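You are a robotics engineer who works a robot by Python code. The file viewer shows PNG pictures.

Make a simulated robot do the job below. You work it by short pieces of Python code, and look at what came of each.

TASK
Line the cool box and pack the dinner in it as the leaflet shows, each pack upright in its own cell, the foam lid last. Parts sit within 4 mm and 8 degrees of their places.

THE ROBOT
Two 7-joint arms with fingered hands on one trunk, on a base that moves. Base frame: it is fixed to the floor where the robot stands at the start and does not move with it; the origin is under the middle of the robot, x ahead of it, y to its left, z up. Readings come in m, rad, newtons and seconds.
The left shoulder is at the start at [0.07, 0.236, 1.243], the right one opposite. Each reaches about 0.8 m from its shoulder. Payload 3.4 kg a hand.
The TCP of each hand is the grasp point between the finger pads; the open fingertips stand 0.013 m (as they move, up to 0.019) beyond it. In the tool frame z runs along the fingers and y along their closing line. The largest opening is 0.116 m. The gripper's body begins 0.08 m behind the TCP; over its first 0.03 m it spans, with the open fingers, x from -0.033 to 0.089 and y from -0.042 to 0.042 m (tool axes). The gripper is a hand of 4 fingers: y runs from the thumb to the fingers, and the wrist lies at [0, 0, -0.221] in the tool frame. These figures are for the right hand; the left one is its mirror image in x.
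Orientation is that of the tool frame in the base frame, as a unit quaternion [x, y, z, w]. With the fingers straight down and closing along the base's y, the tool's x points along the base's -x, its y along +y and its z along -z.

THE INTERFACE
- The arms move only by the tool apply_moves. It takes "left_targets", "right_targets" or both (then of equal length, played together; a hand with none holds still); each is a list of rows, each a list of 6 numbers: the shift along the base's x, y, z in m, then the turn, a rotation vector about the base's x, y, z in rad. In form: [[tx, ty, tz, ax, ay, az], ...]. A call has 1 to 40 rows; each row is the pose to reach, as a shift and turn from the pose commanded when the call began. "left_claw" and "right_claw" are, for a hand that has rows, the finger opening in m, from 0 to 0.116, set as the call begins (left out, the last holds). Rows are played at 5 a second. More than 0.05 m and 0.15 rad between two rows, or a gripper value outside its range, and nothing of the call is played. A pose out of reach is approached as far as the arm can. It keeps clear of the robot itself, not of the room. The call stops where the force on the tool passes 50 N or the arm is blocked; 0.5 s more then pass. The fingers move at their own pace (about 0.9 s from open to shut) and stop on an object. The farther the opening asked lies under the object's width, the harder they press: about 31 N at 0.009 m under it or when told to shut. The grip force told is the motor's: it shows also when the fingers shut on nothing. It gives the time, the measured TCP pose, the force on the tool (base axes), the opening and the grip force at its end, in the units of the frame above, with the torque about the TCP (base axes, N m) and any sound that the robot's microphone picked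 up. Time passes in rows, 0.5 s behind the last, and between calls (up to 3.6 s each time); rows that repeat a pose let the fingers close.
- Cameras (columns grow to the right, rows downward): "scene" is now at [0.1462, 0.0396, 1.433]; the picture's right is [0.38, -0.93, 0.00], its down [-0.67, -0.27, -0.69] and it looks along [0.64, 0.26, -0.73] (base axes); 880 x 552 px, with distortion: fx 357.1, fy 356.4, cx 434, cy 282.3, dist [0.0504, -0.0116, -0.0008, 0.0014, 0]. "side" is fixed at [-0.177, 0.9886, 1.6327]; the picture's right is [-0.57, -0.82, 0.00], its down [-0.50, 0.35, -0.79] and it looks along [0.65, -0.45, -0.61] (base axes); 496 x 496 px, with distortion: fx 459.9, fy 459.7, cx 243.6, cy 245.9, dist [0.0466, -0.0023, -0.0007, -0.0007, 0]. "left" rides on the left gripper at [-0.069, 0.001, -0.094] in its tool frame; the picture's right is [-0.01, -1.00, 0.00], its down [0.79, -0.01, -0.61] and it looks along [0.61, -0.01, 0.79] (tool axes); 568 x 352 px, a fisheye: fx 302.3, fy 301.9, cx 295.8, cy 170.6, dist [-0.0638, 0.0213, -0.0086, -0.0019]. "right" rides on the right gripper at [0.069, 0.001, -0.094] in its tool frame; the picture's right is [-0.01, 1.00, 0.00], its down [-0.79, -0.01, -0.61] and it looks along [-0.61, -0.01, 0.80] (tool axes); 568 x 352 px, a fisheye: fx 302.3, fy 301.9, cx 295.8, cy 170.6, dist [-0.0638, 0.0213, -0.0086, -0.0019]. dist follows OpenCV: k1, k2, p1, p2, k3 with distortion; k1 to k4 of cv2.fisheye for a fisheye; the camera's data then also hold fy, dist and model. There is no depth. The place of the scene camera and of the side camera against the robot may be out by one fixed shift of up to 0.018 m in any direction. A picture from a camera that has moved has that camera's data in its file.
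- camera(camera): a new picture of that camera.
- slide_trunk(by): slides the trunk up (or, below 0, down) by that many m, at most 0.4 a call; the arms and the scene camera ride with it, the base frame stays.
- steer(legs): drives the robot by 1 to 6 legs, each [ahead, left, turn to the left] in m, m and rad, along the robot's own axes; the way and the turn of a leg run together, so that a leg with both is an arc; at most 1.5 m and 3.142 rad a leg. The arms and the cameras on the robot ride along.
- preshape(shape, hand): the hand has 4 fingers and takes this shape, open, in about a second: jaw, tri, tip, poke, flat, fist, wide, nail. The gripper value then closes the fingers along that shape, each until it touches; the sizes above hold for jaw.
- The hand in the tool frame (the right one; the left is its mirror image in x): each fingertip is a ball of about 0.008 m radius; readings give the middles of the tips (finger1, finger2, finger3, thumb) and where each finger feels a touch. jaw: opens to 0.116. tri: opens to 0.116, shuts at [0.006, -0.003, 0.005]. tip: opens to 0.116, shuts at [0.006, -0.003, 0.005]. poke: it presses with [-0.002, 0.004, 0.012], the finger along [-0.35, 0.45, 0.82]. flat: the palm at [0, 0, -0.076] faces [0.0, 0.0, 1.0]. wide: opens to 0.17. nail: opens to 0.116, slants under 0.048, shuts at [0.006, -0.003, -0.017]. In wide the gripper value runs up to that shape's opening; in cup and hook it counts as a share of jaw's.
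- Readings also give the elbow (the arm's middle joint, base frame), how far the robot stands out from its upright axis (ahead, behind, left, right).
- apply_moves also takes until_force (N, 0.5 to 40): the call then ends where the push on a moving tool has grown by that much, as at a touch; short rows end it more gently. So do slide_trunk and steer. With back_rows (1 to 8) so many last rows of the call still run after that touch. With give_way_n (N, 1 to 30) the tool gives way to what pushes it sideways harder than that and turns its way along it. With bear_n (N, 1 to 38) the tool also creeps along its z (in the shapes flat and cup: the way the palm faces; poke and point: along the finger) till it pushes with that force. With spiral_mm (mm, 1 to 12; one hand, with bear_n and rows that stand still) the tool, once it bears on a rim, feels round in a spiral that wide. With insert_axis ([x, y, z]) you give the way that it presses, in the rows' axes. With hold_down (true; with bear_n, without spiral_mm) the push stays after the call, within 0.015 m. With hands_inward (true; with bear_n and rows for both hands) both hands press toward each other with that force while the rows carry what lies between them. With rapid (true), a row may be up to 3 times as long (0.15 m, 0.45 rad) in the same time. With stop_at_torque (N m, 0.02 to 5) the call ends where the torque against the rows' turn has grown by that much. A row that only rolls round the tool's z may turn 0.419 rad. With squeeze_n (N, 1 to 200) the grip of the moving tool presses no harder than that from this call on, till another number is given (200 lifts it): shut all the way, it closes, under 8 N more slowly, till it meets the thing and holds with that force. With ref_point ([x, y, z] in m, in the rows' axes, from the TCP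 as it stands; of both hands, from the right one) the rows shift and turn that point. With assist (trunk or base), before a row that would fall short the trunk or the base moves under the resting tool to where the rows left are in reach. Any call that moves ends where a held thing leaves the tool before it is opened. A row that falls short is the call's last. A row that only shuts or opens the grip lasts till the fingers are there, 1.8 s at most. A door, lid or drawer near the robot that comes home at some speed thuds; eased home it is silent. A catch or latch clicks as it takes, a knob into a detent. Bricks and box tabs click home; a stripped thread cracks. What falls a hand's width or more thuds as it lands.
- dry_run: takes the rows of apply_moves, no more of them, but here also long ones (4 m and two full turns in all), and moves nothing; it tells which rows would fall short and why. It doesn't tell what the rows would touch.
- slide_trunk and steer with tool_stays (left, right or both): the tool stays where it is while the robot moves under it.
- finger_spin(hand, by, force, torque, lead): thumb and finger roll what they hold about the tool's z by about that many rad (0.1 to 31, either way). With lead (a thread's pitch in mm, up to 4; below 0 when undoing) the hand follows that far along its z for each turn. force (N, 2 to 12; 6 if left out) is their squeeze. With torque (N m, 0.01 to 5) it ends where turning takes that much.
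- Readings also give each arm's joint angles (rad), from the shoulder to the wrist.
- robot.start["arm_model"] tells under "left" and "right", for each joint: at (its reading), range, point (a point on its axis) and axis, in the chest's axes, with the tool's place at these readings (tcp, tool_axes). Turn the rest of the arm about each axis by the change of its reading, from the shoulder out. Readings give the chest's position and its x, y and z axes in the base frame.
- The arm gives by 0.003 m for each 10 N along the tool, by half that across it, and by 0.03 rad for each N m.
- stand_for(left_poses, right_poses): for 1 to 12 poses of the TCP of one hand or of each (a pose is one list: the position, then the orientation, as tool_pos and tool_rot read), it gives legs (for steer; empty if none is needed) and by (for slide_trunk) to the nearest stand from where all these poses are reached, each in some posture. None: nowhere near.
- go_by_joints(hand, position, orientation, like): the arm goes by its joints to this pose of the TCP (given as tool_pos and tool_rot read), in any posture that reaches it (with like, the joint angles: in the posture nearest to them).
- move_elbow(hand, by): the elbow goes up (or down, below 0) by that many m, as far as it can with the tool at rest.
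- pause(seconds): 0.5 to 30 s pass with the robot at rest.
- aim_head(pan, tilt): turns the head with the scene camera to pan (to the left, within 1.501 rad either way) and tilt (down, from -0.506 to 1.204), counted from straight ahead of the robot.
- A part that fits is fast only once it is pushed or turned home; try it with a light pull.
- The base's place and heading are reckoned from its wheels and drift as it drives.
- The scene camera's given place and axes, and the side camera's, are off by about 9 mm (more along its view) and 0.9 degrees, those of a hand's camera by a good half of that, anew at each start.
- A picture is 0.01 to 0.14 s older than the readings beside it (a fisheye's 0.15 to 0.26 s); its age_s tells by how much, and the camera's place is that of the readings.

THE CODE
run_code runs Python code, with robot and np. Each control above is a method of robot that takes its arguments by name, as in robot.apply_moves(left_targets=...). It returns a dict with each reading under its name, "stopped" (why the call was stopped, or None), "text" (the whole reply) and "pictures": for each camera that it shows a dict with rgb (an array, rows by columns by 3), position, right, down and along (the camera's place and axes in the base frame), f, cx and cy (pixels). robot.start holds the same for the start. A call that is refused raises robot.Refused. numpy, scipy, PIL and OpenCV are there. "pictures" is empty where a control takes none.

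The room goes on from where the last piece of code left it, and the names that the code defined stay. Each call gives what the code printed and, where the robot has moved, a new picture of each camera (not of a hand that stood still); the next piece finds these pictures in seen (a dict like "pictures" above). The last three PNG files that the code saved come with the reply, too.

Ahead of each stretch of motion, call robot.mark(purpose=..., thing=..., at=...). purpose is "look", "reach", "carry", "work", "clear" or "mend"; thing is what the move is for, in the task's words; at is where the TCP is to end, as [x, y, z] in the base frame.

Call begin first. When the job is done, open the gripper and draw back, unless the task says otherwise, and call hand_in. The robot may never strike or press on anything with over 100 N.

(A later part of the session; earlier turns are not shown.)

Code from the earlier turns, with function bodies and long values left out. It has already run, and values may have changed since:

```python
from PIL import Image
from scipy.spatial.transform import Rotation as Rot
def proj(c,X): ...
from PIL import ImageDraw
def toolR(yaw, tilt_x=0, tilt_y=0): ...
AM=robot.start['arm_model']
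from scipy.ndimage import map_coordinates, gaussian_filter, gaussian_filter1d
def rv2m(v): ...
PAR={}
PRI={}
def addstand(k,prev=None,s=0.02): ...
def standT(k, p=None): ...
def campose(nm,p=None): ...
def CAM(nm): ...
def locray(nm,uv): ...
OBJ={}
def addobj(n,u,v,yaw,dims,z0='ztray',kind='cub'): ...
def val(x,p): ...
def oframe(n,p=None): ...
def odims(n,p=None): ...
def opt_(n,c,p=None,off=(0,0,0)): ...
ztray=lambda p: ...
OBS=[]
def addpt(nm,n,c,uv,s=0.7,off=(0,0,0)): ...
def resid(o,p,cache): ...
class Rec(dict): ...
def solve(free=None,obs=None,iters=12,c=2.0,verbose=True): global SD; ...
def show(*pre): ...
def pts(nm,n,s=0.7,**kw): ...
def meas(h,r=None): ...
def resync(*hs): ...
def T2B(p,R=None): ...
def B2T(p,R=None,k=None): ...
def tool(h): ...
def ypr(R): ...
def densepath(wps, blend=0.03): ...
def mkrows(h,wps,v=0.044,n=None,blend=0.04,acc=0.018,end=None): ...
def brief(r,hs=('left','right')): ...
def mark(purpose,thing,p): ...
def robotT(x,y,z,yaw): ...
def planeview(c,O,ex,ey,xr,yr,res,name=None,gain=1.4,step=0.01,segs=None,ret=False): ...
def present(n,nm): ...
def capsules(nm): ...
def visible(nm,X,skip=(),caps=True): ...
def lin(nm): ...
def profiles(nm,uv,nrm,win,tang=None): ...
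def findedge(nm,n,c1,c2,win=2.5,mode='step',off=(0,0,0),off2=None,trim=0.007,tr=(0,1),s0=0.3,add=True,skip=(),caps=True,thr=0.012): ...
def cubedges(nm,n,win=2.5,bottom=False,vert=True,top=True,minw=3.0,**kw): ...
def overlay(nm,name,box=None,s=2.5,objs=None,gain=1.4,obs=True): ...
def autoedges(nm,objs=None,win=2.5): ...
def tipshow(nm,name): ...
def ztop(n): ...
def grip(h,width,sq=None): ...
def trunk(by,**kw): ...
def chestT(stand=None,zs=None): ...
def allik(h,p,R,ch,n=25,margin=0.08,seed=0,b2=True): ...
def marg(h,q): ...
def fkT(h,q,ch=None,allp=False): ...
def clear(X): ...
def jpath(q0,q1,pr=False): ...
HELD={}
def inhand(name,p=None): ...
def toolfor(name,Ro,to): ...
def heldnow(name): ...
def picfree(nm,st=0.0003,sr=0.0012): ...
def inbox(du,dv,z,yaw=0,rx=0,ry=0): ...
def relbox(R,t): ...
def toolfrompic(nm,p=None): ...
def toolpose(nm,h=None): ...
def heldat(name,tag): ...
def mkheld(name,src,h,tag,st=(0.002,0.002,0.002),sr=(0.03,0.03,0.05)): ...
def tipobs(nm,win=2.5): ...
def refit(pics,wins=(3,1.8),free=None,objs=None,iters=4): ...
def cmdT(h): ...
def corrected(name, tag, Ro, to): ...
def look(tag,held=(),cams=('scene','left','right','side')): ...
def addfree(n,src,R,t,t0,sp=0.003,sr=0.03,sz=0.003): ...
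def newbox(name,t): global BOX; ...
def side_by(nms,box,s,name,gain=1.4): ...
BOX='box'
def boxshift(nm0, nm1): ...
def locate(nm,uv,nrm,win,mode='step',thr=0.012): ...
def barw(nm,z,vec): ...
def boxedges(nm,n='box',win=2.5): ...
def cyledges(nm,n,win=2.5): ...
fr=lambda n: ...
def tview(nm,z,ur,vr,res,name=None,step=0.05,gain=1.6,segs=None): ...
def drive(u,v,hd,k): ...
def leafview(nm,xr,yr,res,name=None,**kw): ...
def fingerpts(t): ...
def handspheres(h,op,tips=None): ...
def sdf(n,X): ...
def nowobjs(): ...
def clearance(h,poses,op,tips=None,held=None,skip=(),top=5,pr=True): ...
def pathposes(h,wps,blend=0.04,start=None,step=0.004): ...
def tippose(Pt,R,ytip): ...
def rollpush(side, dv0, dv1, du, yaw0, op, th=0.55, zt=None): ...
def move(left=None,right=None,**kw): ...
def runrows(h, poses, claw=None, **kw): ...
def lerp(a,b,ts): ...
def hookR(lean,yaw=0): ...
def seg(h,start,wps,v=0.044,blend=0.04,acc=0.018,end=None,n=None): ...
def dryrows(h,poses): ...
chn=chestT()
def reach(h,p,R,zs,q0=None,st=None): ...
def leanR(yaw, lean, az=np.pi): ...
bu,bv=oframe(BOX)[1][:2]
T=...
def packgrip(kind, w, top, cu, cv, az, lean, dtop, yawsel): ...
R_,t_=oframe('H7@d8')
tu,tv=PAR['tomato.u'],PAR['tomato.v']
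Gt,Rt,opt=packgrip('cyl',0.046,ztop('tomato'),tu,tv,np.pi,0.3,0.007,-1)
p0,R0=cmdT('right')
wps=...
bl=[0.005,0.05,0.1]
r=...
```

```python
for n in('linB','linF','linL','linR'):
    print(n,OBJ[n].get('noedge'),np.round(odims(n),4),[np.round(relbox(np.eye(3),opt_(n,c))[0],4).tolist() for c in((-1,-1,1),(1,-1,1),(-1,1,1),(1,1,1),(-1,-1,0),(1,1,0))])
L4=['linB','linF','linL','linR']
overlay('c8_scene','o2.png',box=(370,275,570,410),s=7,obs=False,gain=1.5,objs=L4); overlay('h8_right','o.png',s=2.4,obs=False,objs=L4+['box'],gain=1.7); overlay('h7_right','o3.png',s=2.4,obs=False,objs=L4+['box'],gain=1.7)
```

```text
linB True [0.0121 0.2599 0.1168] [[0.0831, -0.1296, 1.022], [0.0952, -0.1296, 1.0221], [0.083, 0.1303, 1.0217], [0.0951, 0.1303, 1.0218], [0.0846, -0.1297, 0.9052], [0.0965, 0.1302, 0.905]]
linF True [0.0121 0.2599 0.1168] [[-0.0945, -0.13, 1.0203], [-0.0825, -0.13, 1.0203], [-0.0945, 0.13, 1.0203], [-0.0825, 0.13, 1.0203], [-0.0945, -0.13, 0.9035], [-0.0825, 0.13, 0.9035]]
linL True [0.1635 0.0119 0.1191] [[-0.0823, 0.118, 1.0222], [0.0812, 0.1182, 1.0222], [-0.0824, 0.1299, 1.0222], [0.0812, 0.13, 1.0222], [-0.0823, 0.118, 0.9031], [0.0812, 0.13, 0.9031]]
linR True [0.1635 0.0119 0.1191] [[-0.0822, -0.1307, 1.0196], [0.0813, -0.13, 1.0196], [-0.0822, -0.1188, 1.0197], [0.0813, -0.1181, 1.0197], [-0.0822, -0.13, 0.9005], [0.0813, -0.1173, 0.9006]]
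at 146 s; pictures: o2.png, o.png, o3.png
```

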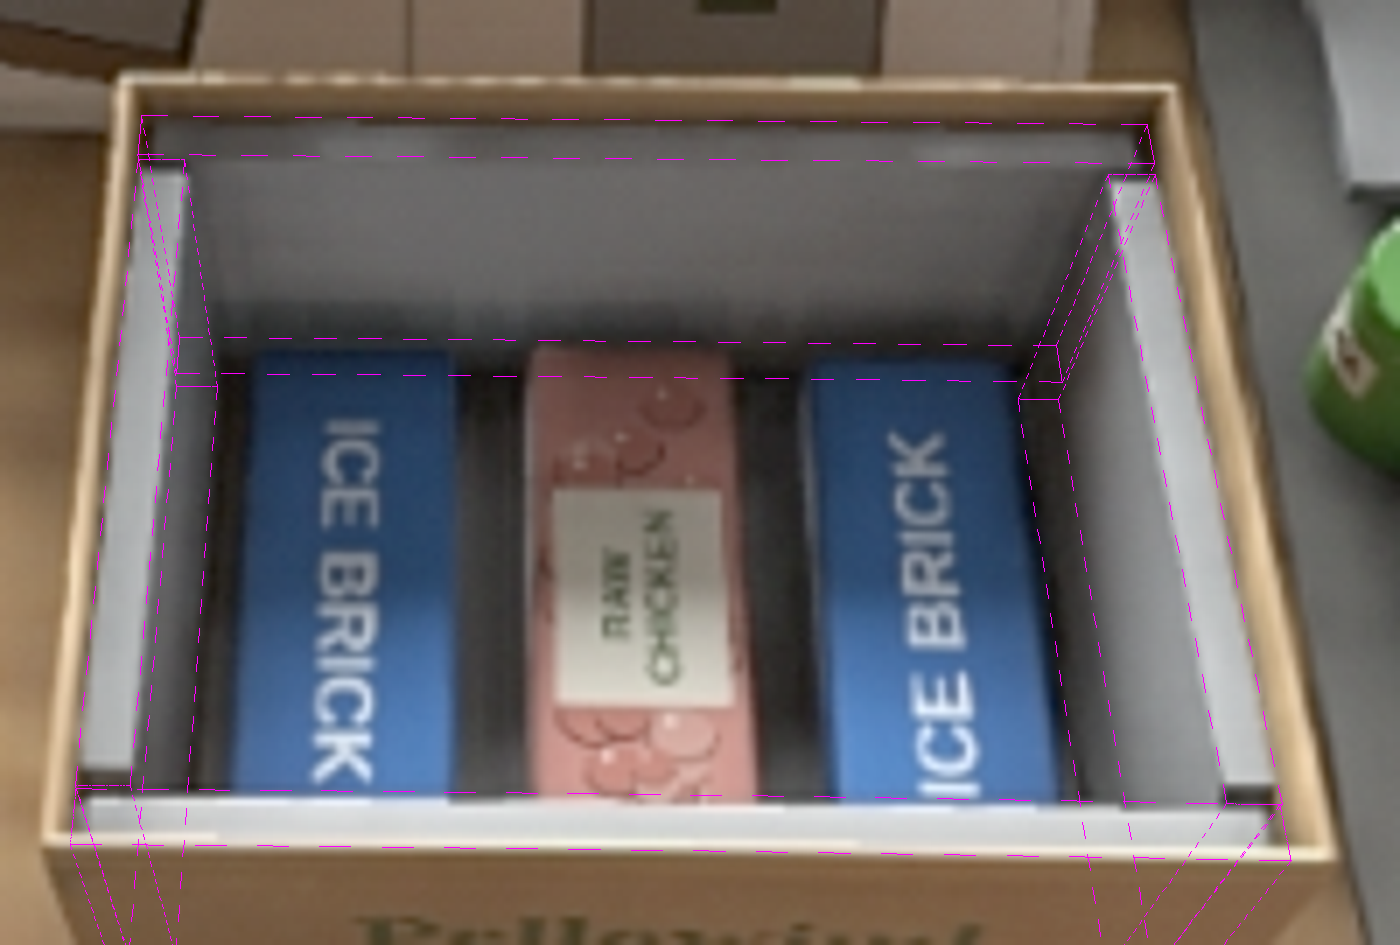

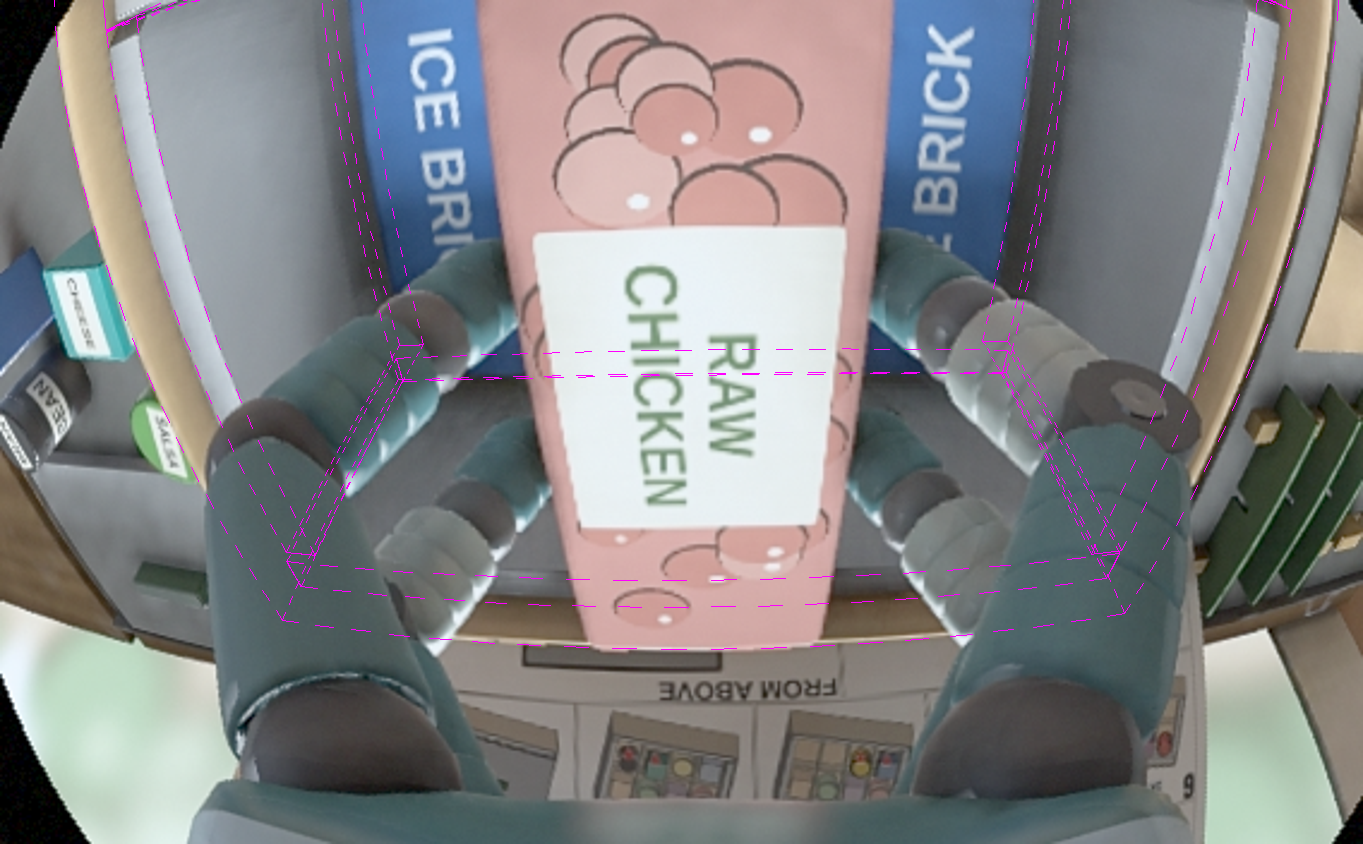

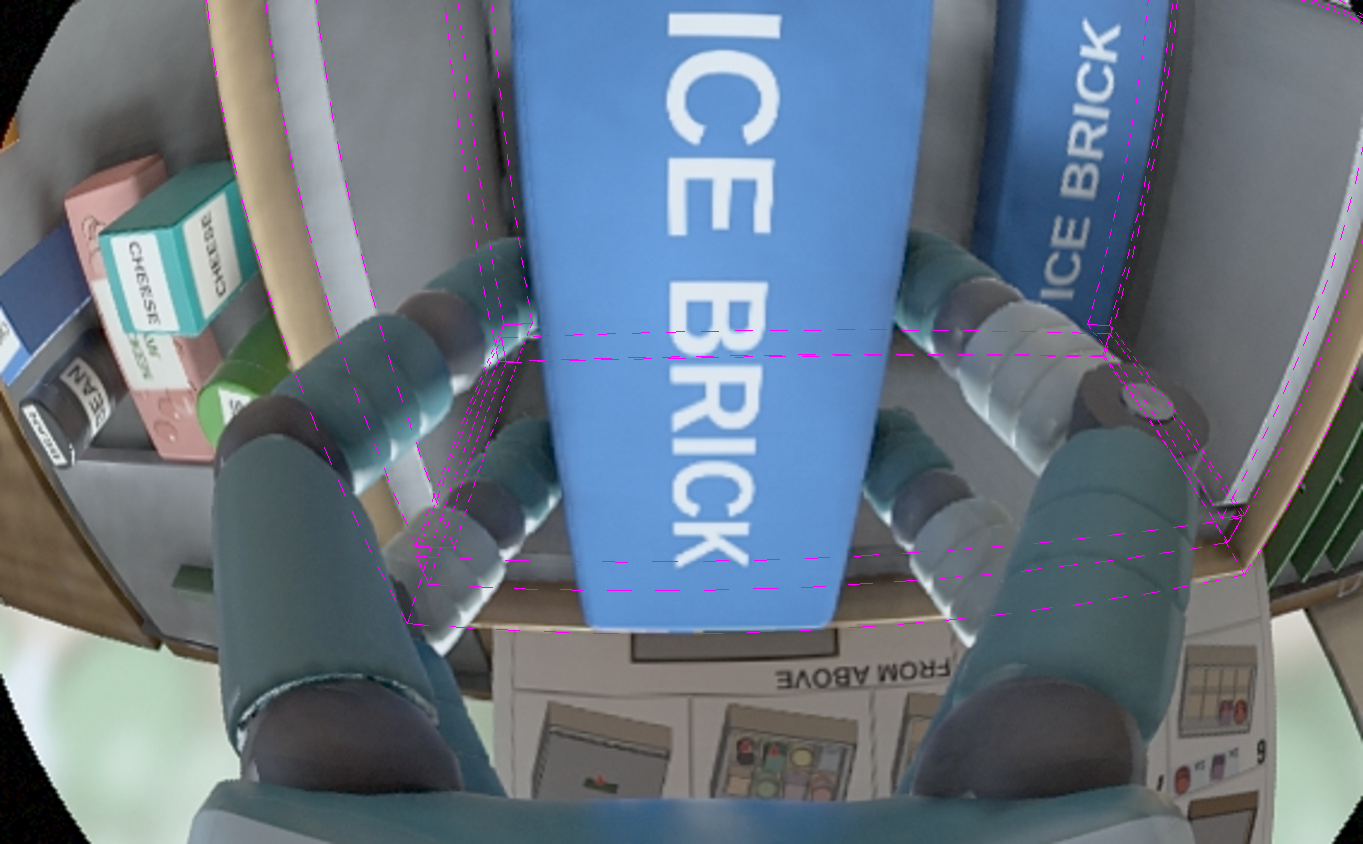

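```python
Rb_,tb=oframe(BOX)
def prof(nm,ax,s,z,lr,dr=(0.070,0.10)):
    c=CAM(nm); e=Rb_[:,ax]*s; l=Rb_[:,1-ax]
    if ax==1: dr=(dr[0]+0.035,dr[1]+0.035)
    ds=np.arange(dr[0],dr[1],0.0002); ls=np.linspace(lr[0],lr[1],60)
    O=np.array([tb[0],tb[1],z]); X=O+ds[None,:,None]*e+ls[:,None,None]*l
    p=proj(c,X.reshape(-1,3)).reshape(len(ls),len(ds),2)
    g=map_coordinates(c['rgb'].astype(float).mean(2),[p[...,1],p[...,0]],order=1,cval=np.nan)
    cl=c['position']-O; dE=0.083 if ax==0 else 0.118
    return ds,np.nanmedian(g,0),(cl@e-dE)/cl[2]
jobs=[('R',1,-1,[('c8_scene',(-.06,.06)),('r5_scene',(-.06,.06)),('h7_right',(-.03,.02)),('h8_right',(-.06,.0)),('h6_right',(-.06,.0)),('d8_right',(-.02,.02)),('r4_scene',(-.06,.06)),('h5_left',(.0,.05))]),
      ('L',1,1,[('c8_scene',(-.06,.06)),('r5_scene',(-.06,.06)),('h7_right',(-.03,.04)),('h8_right',(-.06,.0)),('h6_right',(-.03,.02)),('d8_right',(-.02,.02)),('h5_left',(.0,.05))]),
      ('B',0,1,[('c8_scene',(-.1,.1)),('r5_scene',(-.1,.1)),('r6_scene',(-.1,.1)),('h8_right',(.04,.07)),('h8_right',(-.07,-.04)),('h7_right',(.0,.03)),('r3_scene',(-.1,.1))]),
      ('F',0,-1,[('c8_scene',(-.1,.1)),('r5_scene',(-.1,.1)),('r6_scene',(-.1,.1)),('r4_scene',(-.1,.1))])]
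im=Image.new('RGB',(1400,1000),'white'); dd=ImageDraw.Draw(im)
for j,(nme,ax,s,L) in enumerate(jobs):
    for i,(nm,lr) in enumerate(L):
        ds,g,sl=prof(nm,ax,s,1.020,lr)
        if np.isnan(g).all(): continue
        g=np.nan_to_num(g,nan=np.nanmean(g)); gr=np.gradient(gaussian_filter1d(g,1.5)); dE=0.083 if ax==0 else 0.118
        m=np.abs(ds-dE)<0.006; k=np.where(m)[0][np.argmax(np.abs(gr[m]))]
        print(nme,nm,'edge %.4f slope %.2f grad %.2f'%(ds[k],sl,gr[k]))
        x0,y0=j*350,i*122; gn=(g-g.min())/(np.ptp(g)+1e-9)
        dd.line([(x0+10+a*2.2,y0+112-b*95) for a,b in enumerate(gn)],fill='blue'); dd.text((x0+10,y0),nme+' '+nm,fill='black')
        for q in(dE,dE+0.012): xx=x0+10+(q-ds[0])/0.0002*2.2; dd.line([(xx,y0+12),(xx,y0+115)],fill='red')
im.save('o.png')
```

```text
R c8_scene edge 0.1180 slope -0.31 grad 5.07
R r5_scene edge 0.1182 slope -0.31 grad 4.88
R h7_right edge 0.1186 slope -0.56 grad 10.12
R h8_right edge 0.1186 slope -0.97 grad 8.27
R h6_right edge 0.1180 slope -1.35 grad 6.76
R d8_right edge 0.1122 slope -9.13 grad -0.22
R r4_scene edge 0.1178 slope -0.30 grad 4.84
R h5_left edge 0.1144 slope -0.81 grad 0.19
L c8_scene edge 0.1182 slope -0.13 grad 6.78
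L r5_scene edge 0.1180 slope -0.13 grad 6.30
L h7_right edge 0.1176 slope -1.32 grad 8.01
L h8_right edge 0.1170 slope -0.90 grad 9.96
L h6_right edge 0.1186 slope -0.50 grad 11.52
code89:10: RuntimeWarning: All-NaN slice encountered
  return ds,np.nanmedian(g,0),(cl@e-dE)/cl[2]
L d8_right edge 0.1120 slope -8.70 grad -0.18
B c8_scene edge 0.0814 slope -0.68 grad -0.33
B r5_scene edge 0.0822 slope -0.66 grad -1.09
B r6_scene edge 0.0824 slope -0.66 grad -0.76
B h8_right edge 0.0820 slope -1.21 grad -1.88
B h8_right edge 0.0830 slope -1.21 grad 2.16
B h7_right edge 0.0808 slope -1.15 grad 1.02
B r3_scene edge 0.0828 slope -0.77 grad -1.25
F c8_scene edge 0.0838 slope 0.36 grad 10.99
F r5_scene edge 0.0840 slope 0.35 grad 8.44
F r6_scene edge 0.0840 slope 0.35 grad 9.03
F r4_scene edge 0.0850 slope 0.35 grad 6.15
at 146 s; pictures: o.png
```

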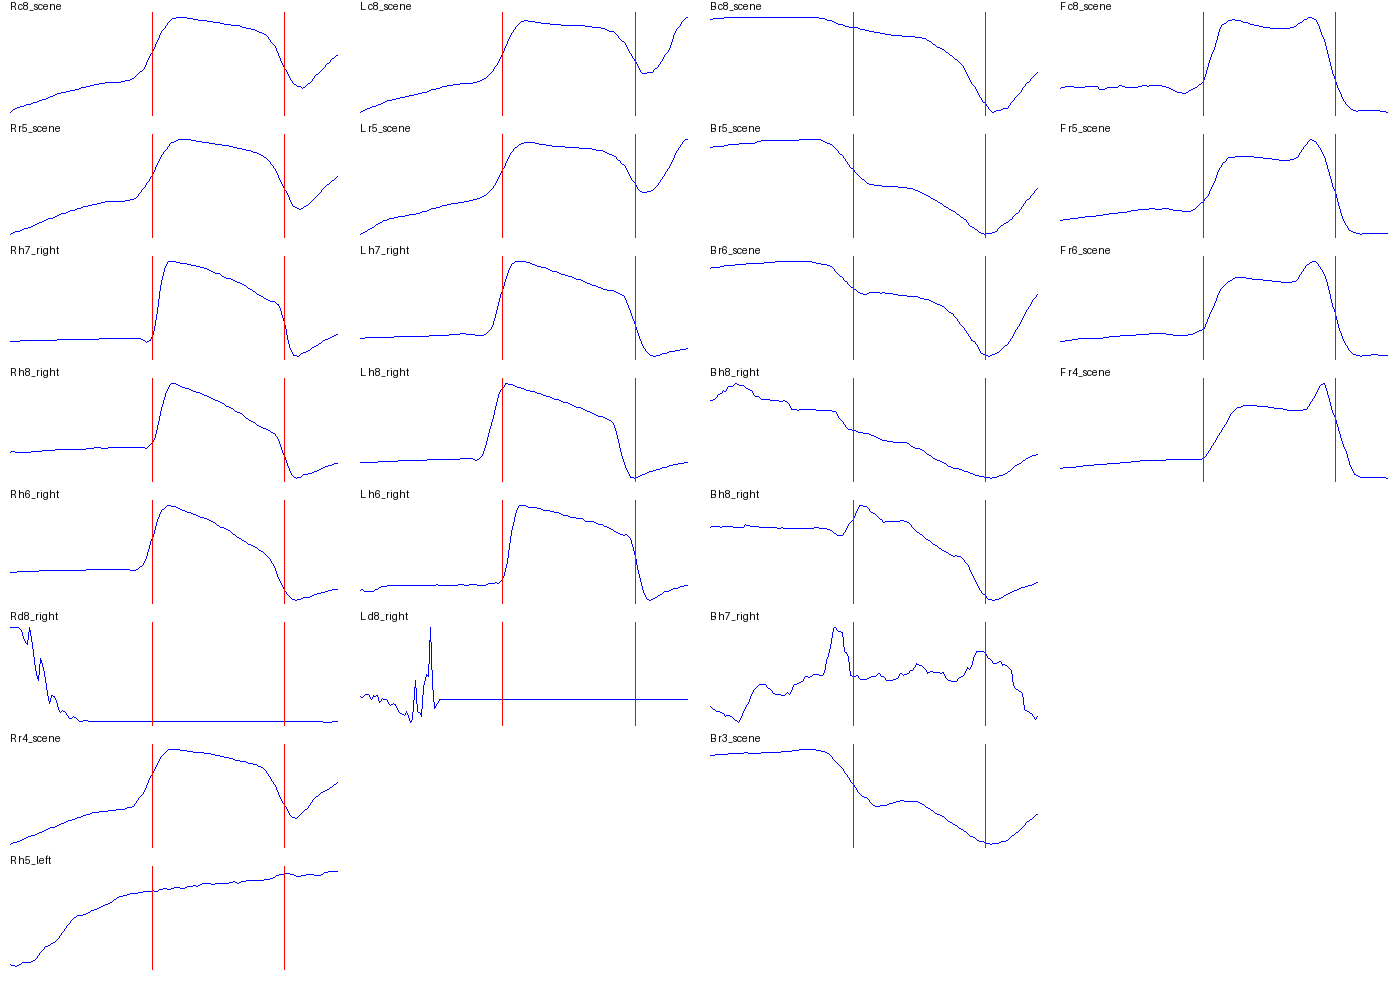

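```python
for n in L4: PAR[n+'.z']+=1.020-ztop(n); PRI[n+'.z']=(PAR[n+'.z'],0.0005)
PAR['linF.u']-=0.0012; PAR['linB.u']-=0.0004
for n in('linF','linB'): PRI[n+'.u']=(PAR[n+'.u'],0.0005)
Gs=opt_('rib',(0,0,1),off=(0,0,-0.010)); print(Gs,odims('rib'),cmdT('left')[0],cmdT('right')[0])
mark('reach','shelf',Gs)
r=trunk(-0.08)
new=look('a8',cams=('scene','left','right','side'))
refit(new,free=lambda n:n.startswith('a8_') or n.split('.')[0] in('shelf',))
R,t=oframe('shelf'); print(np.round(t,4),np.round(Rot.from_matrix(R).as_euler('xyz'),4),odims('shelf'),cmdT('left')[0],toolfrompic('a8_left')[0])
overlay('a8_left','o.png',s=2.4,obs=True); overlay('a8_scene','o2.png',s=1.6,obs=False)
```

```text
[0.5688 0.5372 0.9357] [0.0036 0.23   0.0382] [0.5688 0.5372 1.0657] [ 0.4999 -0.3651  1.1202]
t=148.1 stopped=None
 left uvz=[0.5689 0.536  0.9864] ypr=[ 1.5915 -0.002  -0.004 ] F=[-0.2, -0.1, 1.1] M=[0.0, -0.01, -0.03] open=0.0268 grip=0.1 q=[ 1.27  1.34 -1.5   1.88 -1.7   1.37  0.56]
 right uvz=[ 0.4993 -0.3661  1.0389] ypr=[1.5691 0.2998 0.0001] F=[0.4, 0.4, -0.6] M=[0.03, 0.01, 0.01] open=0.0561 grip=0.0 q=[ 1.59  2.01 -1.72  1.97 -1.62  1.14 -0.03] 
 chest z 1.2968 | 
a8_scene 309 rms 0.36 | a8_left 69 rms 0.23 | a8_right 143 rms 0.60 | a8_side 191 rms 0.42 | 
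[0.5688 0.5372 0.9076] [0.     0.     0.0226] [0.1599 0.23   0.0029] [0.5688 0.5372 0.9857] [0.5696 0.5352 0.9871]
at 148 s; pictures: scene, right, left, side, o.png, o2.png
```

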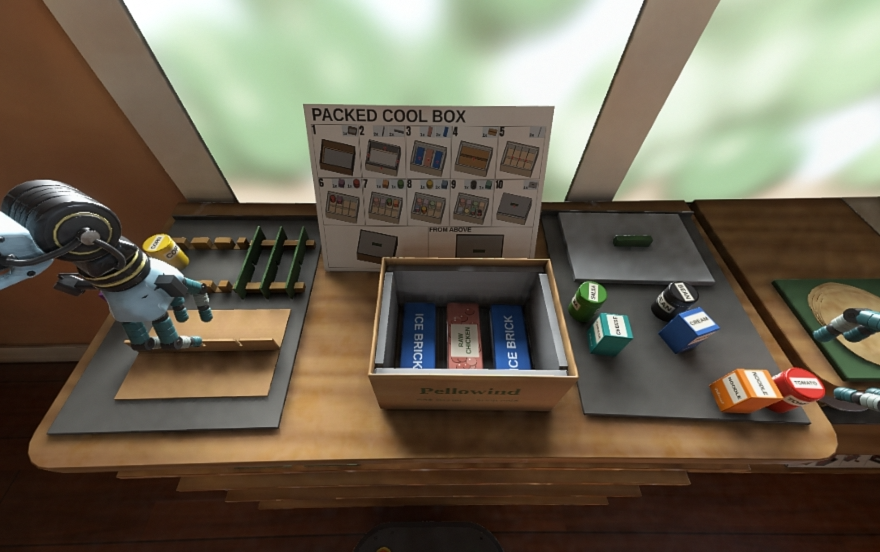

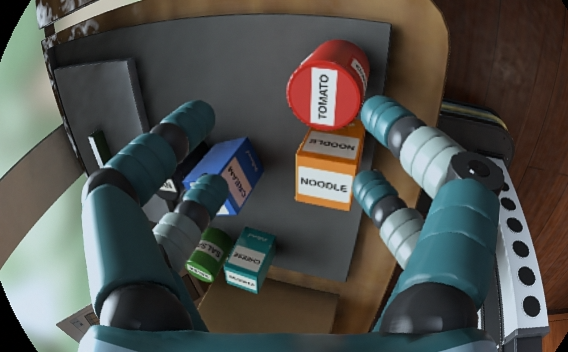

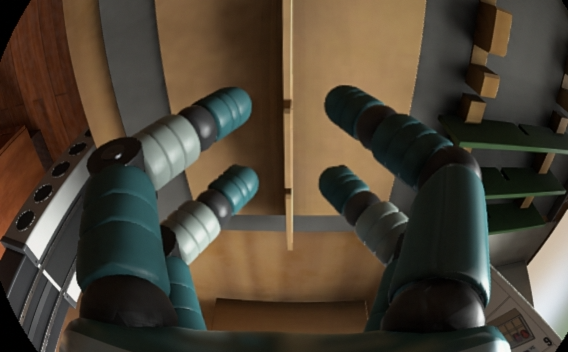

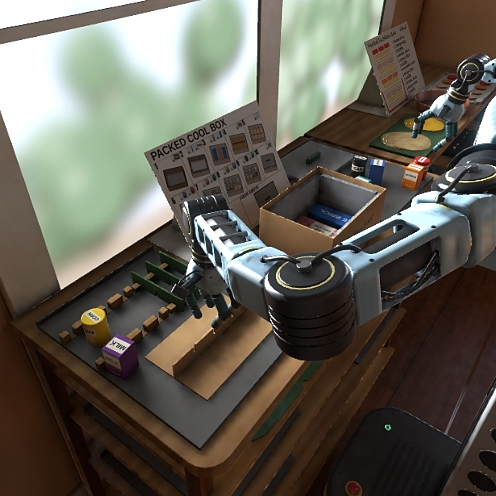

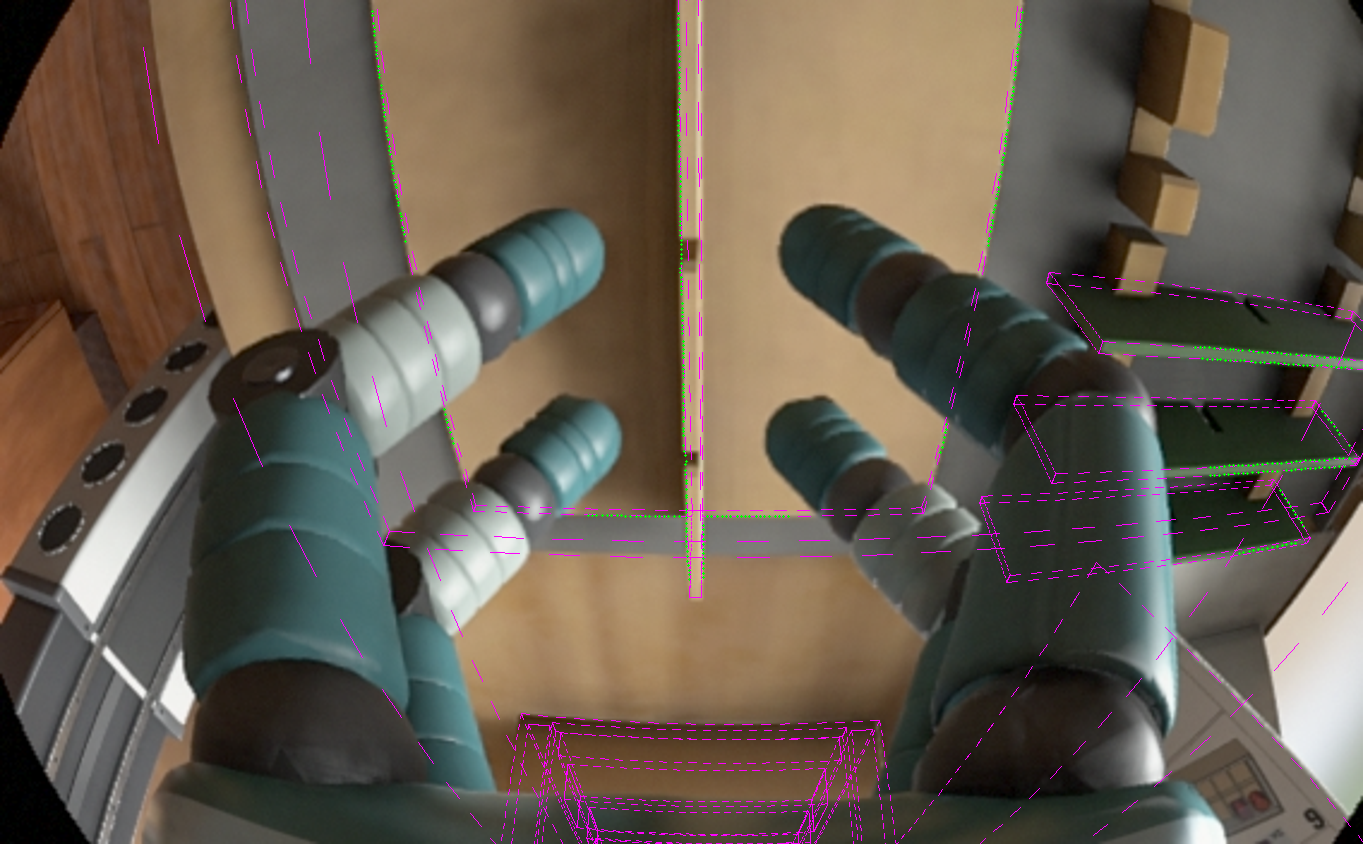

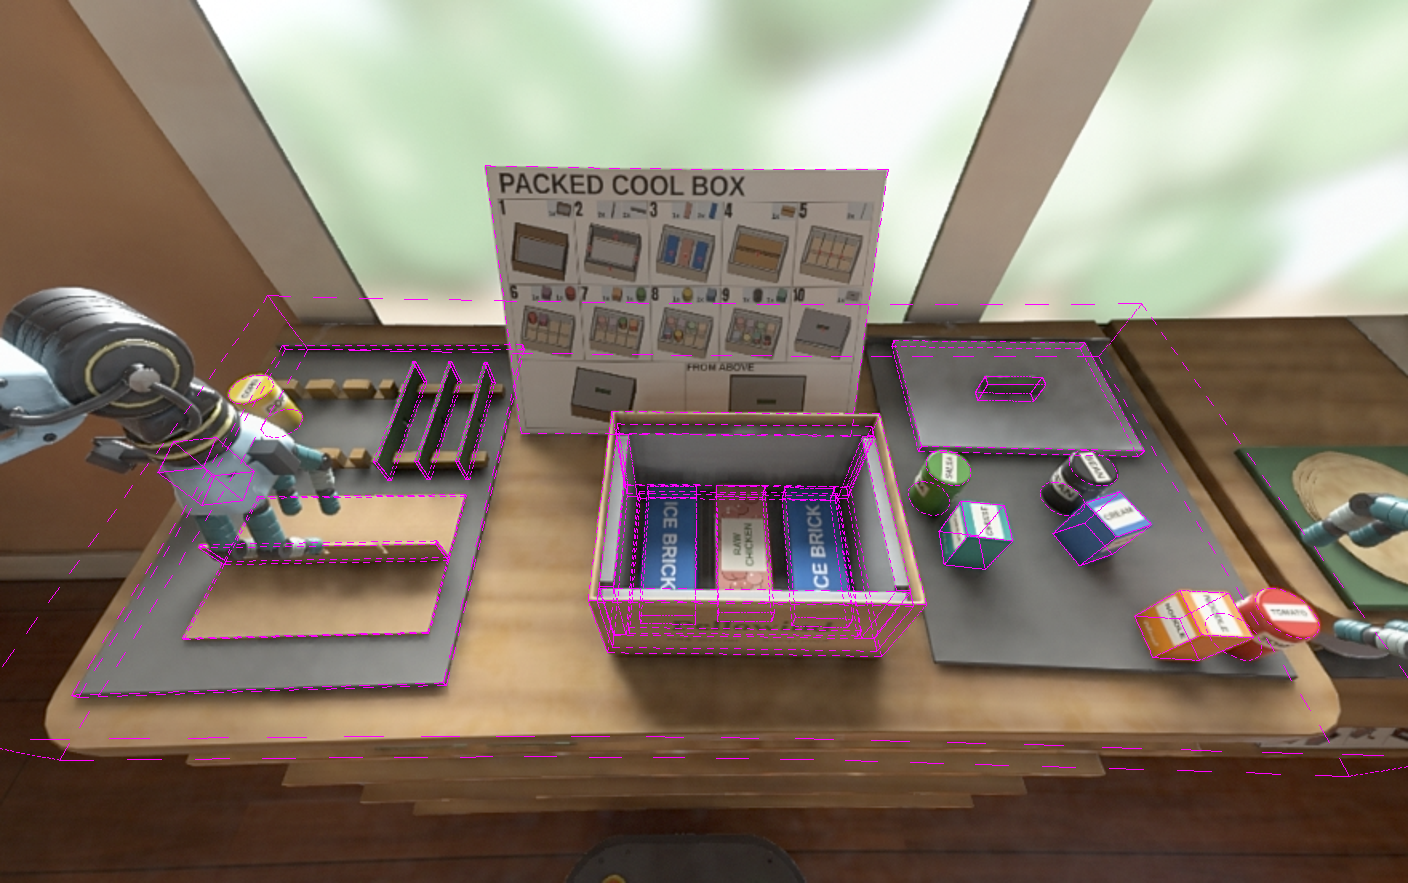

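```python
ys_=PAR['shelf.yaw']; Gs=opt_('rib',(0,0,1),off=(-0.0003,0.0005,-0.010)); Rs=toolR(np.pi/2+ys_)
mark('reach','shelf',Gs)
r=move(left=[(Gs,Rs)],v=0.025,acc=0.012,end=0.007)
new=look('g9',cams=('left',)); refit(new,free=lambda n:n.startswith('g9_'))
mkheld('H8','shelf','left','g9',sr=(0.02,0.05,0.04))
r=grip('left',0.0,16)
for n in('shelf','rib'): OBJ[n]['t1']=r['clock']-0.5
print(HELD['H8'])
Hp=toolfor('H8',*inbox(-0.0006,0,1.042))
p0,R0=cmdT('left')
wps=[(p0+[0,0,0.155],R0),(Hp[0]+[0,0.02,0.018],Hp[1]),Hp]
c=clearance('left',pathposes('left',wps,blend=[0.07,0.02]),0.002,held='H8',top=7,skip=('rib',))
r=move(left=wps,blend=[0.07,0.02],dry=True)
```

```text
t=149.5 stopped=None
 left uvz=[0.5691 0.5352 0.9365] ypr=[ 1.5915 -0.002  -0.004 ] F=[-0.2, 0.3, -0.2] M=[-0.02, -0.02, -0.01] open=0.0268 grip=0.0 q=[ 1.18  1.29 -1.55  1.81 -1.76  1.25  0.56] 
 chest z 1.2968 | left joints allow a turn about the tool's z of: [3.491, -2.443]
g9_left 57 rms 0.35 | 
t=151.1 stopped=None
 left uvz=[0.5688 0.5355 0.9364] ypr=[ 1.5915 -0.002  -0.004 ] F=[-0.5, 0.4, 0.3] M=[0.02, -0.01, 0.0] open=0.0000 grip=16.2 q=[ 1.18  1.29 -1.55  1.81 -1.76  1.25  0.56] 
 chest z 1.2968 | left_mean force: [0.09, 0.06, 0.16] ; left_touch: [[-0.019, 0.0043, 0.005], [0.0183, 0.0026, 0.0043], [0.0185, -0.0007, 0.0041], [-0.0189, -0.0008, 0.0045]] ; right_mean force: [0.02, 0.11, -0.05] ; left joints allow a turn about the tool's z of: [3.491, -2.443]
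 tips [[-0.019, 0.0092, 0.0042], [0.0182, 0.0081, 0.0044], [0.0186, -0.0063, 0.0037], [-0.0187, -0.0045, 0.0037]]
{'h': 'left', 'src': 'shelf', 'Rrel': array([[-0.0024, -1.    ,  0.0032],
       [-1.    ,  0.0024,  0.0034],
       [-0.0034, -0.0032, -1.    ]]), 'tcp': array([-0.    , -0.002 ,  0.0296])}
  clear mm: *tray -2.1 *trL -2.1 *milk 13.9 tray 15.2 trL 15.2 *box 17.0 *linR 22.2
15 rows: every row is in reach
left fingertips at the last pose, as now bent (base frame): [[0.507, 0.28, 1.068], [0.519, 0.244, 1.069], [0.532, 0.248, 1.069], [0.52, 0.284, 1.069]]
at 151 s; pictures: scene, left, side
```

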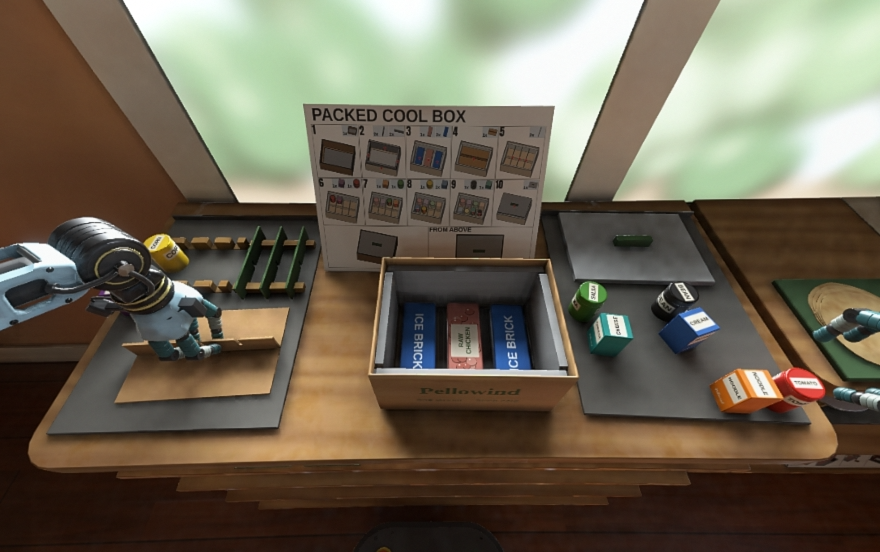

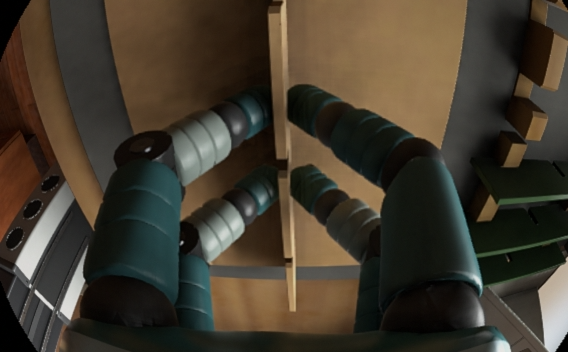

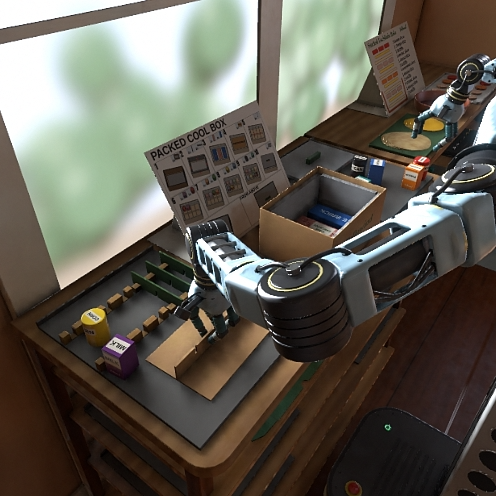

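```python
PAR['H8.az']=0.04; PAR['H8.dx']=-0.0015
new=look('g10',held=['H8'],cams=('scene','left','side'))
refit(new,wins=(5,3,1.8),free=lambda n:n.startswith('g10_') or n.startswith('H8.'))
print([ (k,round(PAR[k],4)) for k in PAR if k.startswith('H8.')]); print(np.round(oframe('H8@g10')[1],4))
overlay('g10_left','o.png',s=2.4,obs=True)
```

```text
g10_scene 308 rms 0.36 | g10_left 72 rms 0.33 | g10_side 192 rms 0.42 | 
[('H8.dx', np.float64(-0.0012)), ('H8.ax', np.float64(-0.0061)), ('H8.dy', np.float64(0.0014)), ('H8.ay', np.float64(-0.0022)), ('H8.dz', np.float64(0.0016)), ('H8.az', np.float64(0.028))]
[0.5677 0.5377 0.9079]
at 151 s; pictures: o.png
```

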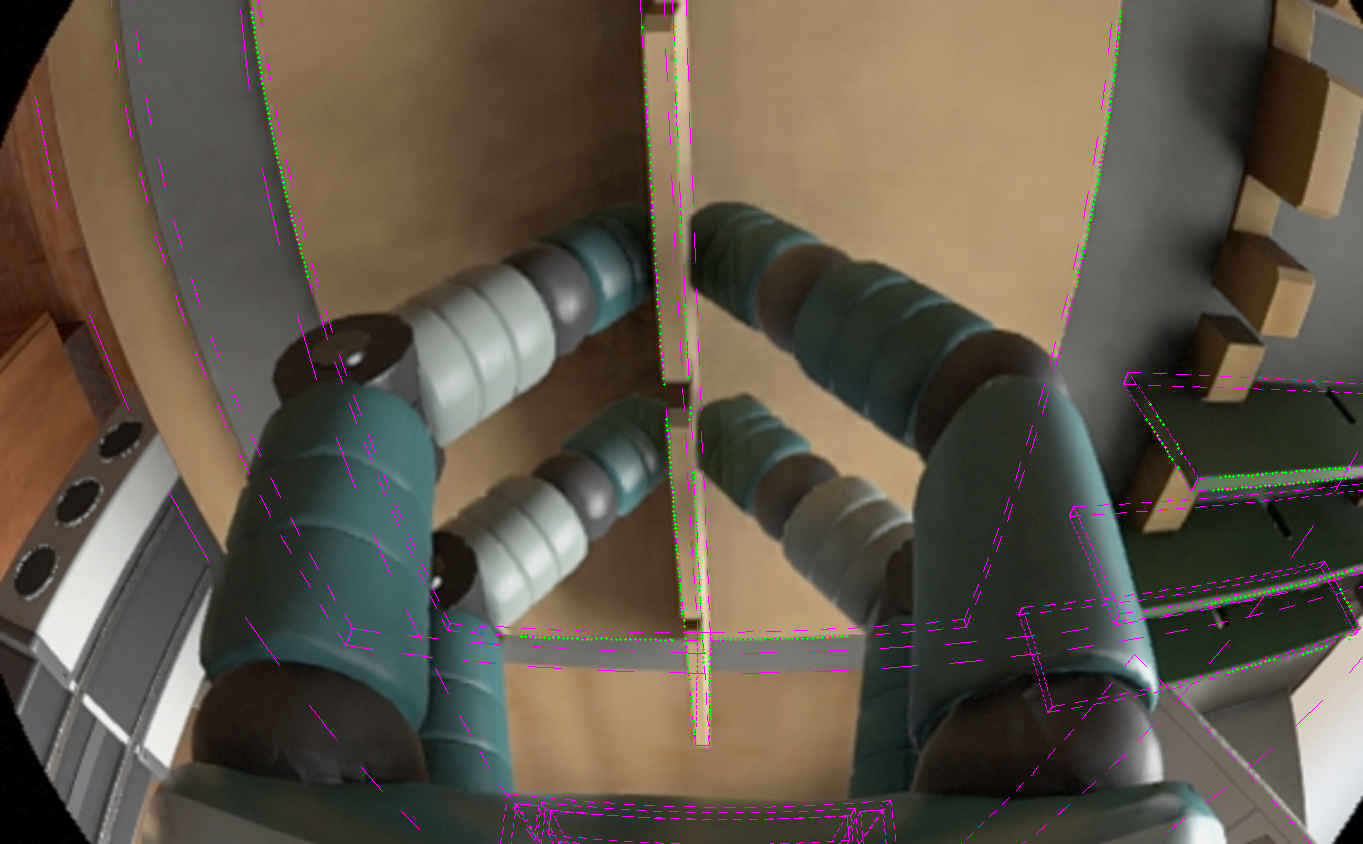

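```python
Hp=toolfor('H8',*inbox(-0.0006,0,1.042))
p0,R0=cmdT('left')
wps=[(p0+[0,0,0.155],R0),(Hp[0]+[0,0.02,0.018],Hp[1]),Hp]
c=clearance('left',pathposes('left',wps,blend=[0.07,0.02]),0.002,held='H8',top=7,skip=('rib',))
mark('carry','shelf',toolfor('H8',*inbox(-0.0006,0,0.939))[0])
r=move(left=wps,blend=[0.07,0.02],acc=0.014)
new=look('h9',held=['H8'],cams=('scene','left','side'))
OBS[:]=[o for o in OBS if not(o['pic'].startswith('g10') and o.get('obj','').startswith('H8'))]
refit(new,wins=(4,2.5,1.8),free=lambda n:n.startswith('h9_') or n.startswith('H8.'))
print([ (k,round(PAR[k],4)) for k in PAR if k.startswith('H8.')]); print(relbox(*oframe('H8@h9')))
O_=['H8@h9','H8rib@h9','box']+L4
overlay('h9_left','o.png',s=2.4,obs=True,objs=O_); overlay('h9_scene','o2.png',box=(340,190,620,420),s=4.5,obs=True,objs=O_); overlay('h9_side','o3.png',box=(230,130,410,280),s=6,obs=True,objs=O_)
```

```text
clear mm: *tray -0.6 *trL -0.6 *milk 10.5 tray 15.2 trL 15.2 *box 17.0 *div3 20.5
t=155.4 stopped=None
 left uvz=[0.5776 0.1022 1.071 ] ypr=[ 1.5415 -0.0044 -0.0007] F=[0.4, -0.2, -1.2] M=[-0.03, 0.01, -0.01] open=0.0000 grip=16.0 q=[ 1.49  0.07 -1.49  1.46 -1.66  1.63  1.35] 
 chest z 1.2966 | left_touch: [[-0.019, 0.0041, 0.0047], [0.0178, 0.0031, 0.0044], [0.0193, -0.0009, 0.0038], [-0.0179, 0.0001, 0.0045]] ; left joints allow a turn about the tool's z of: [4.189, -1.571]
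h9_scene 248 rms 0.39 | h9_left 91 rms 0.38 | h9_side 101 rms 0.25 | 
[('H8.dx', np.float64(-0.0013)), ('H8.ax', np.float64(-0.0045)), ('H8.dy', np.float64(0.0005)), ('H8.ay', np.float64(-0.026)), ('H8.dz', np.float64(0.0022)), ('H8.az', np.float64(0.0376))]
(array([ 0.0004, -0.0048,  1.0425]), array([-0.0012, -0.026 ,  0.011 ]))
at 155 s; pictures: scene, left, side, o.png, o2.png, o3.png
```

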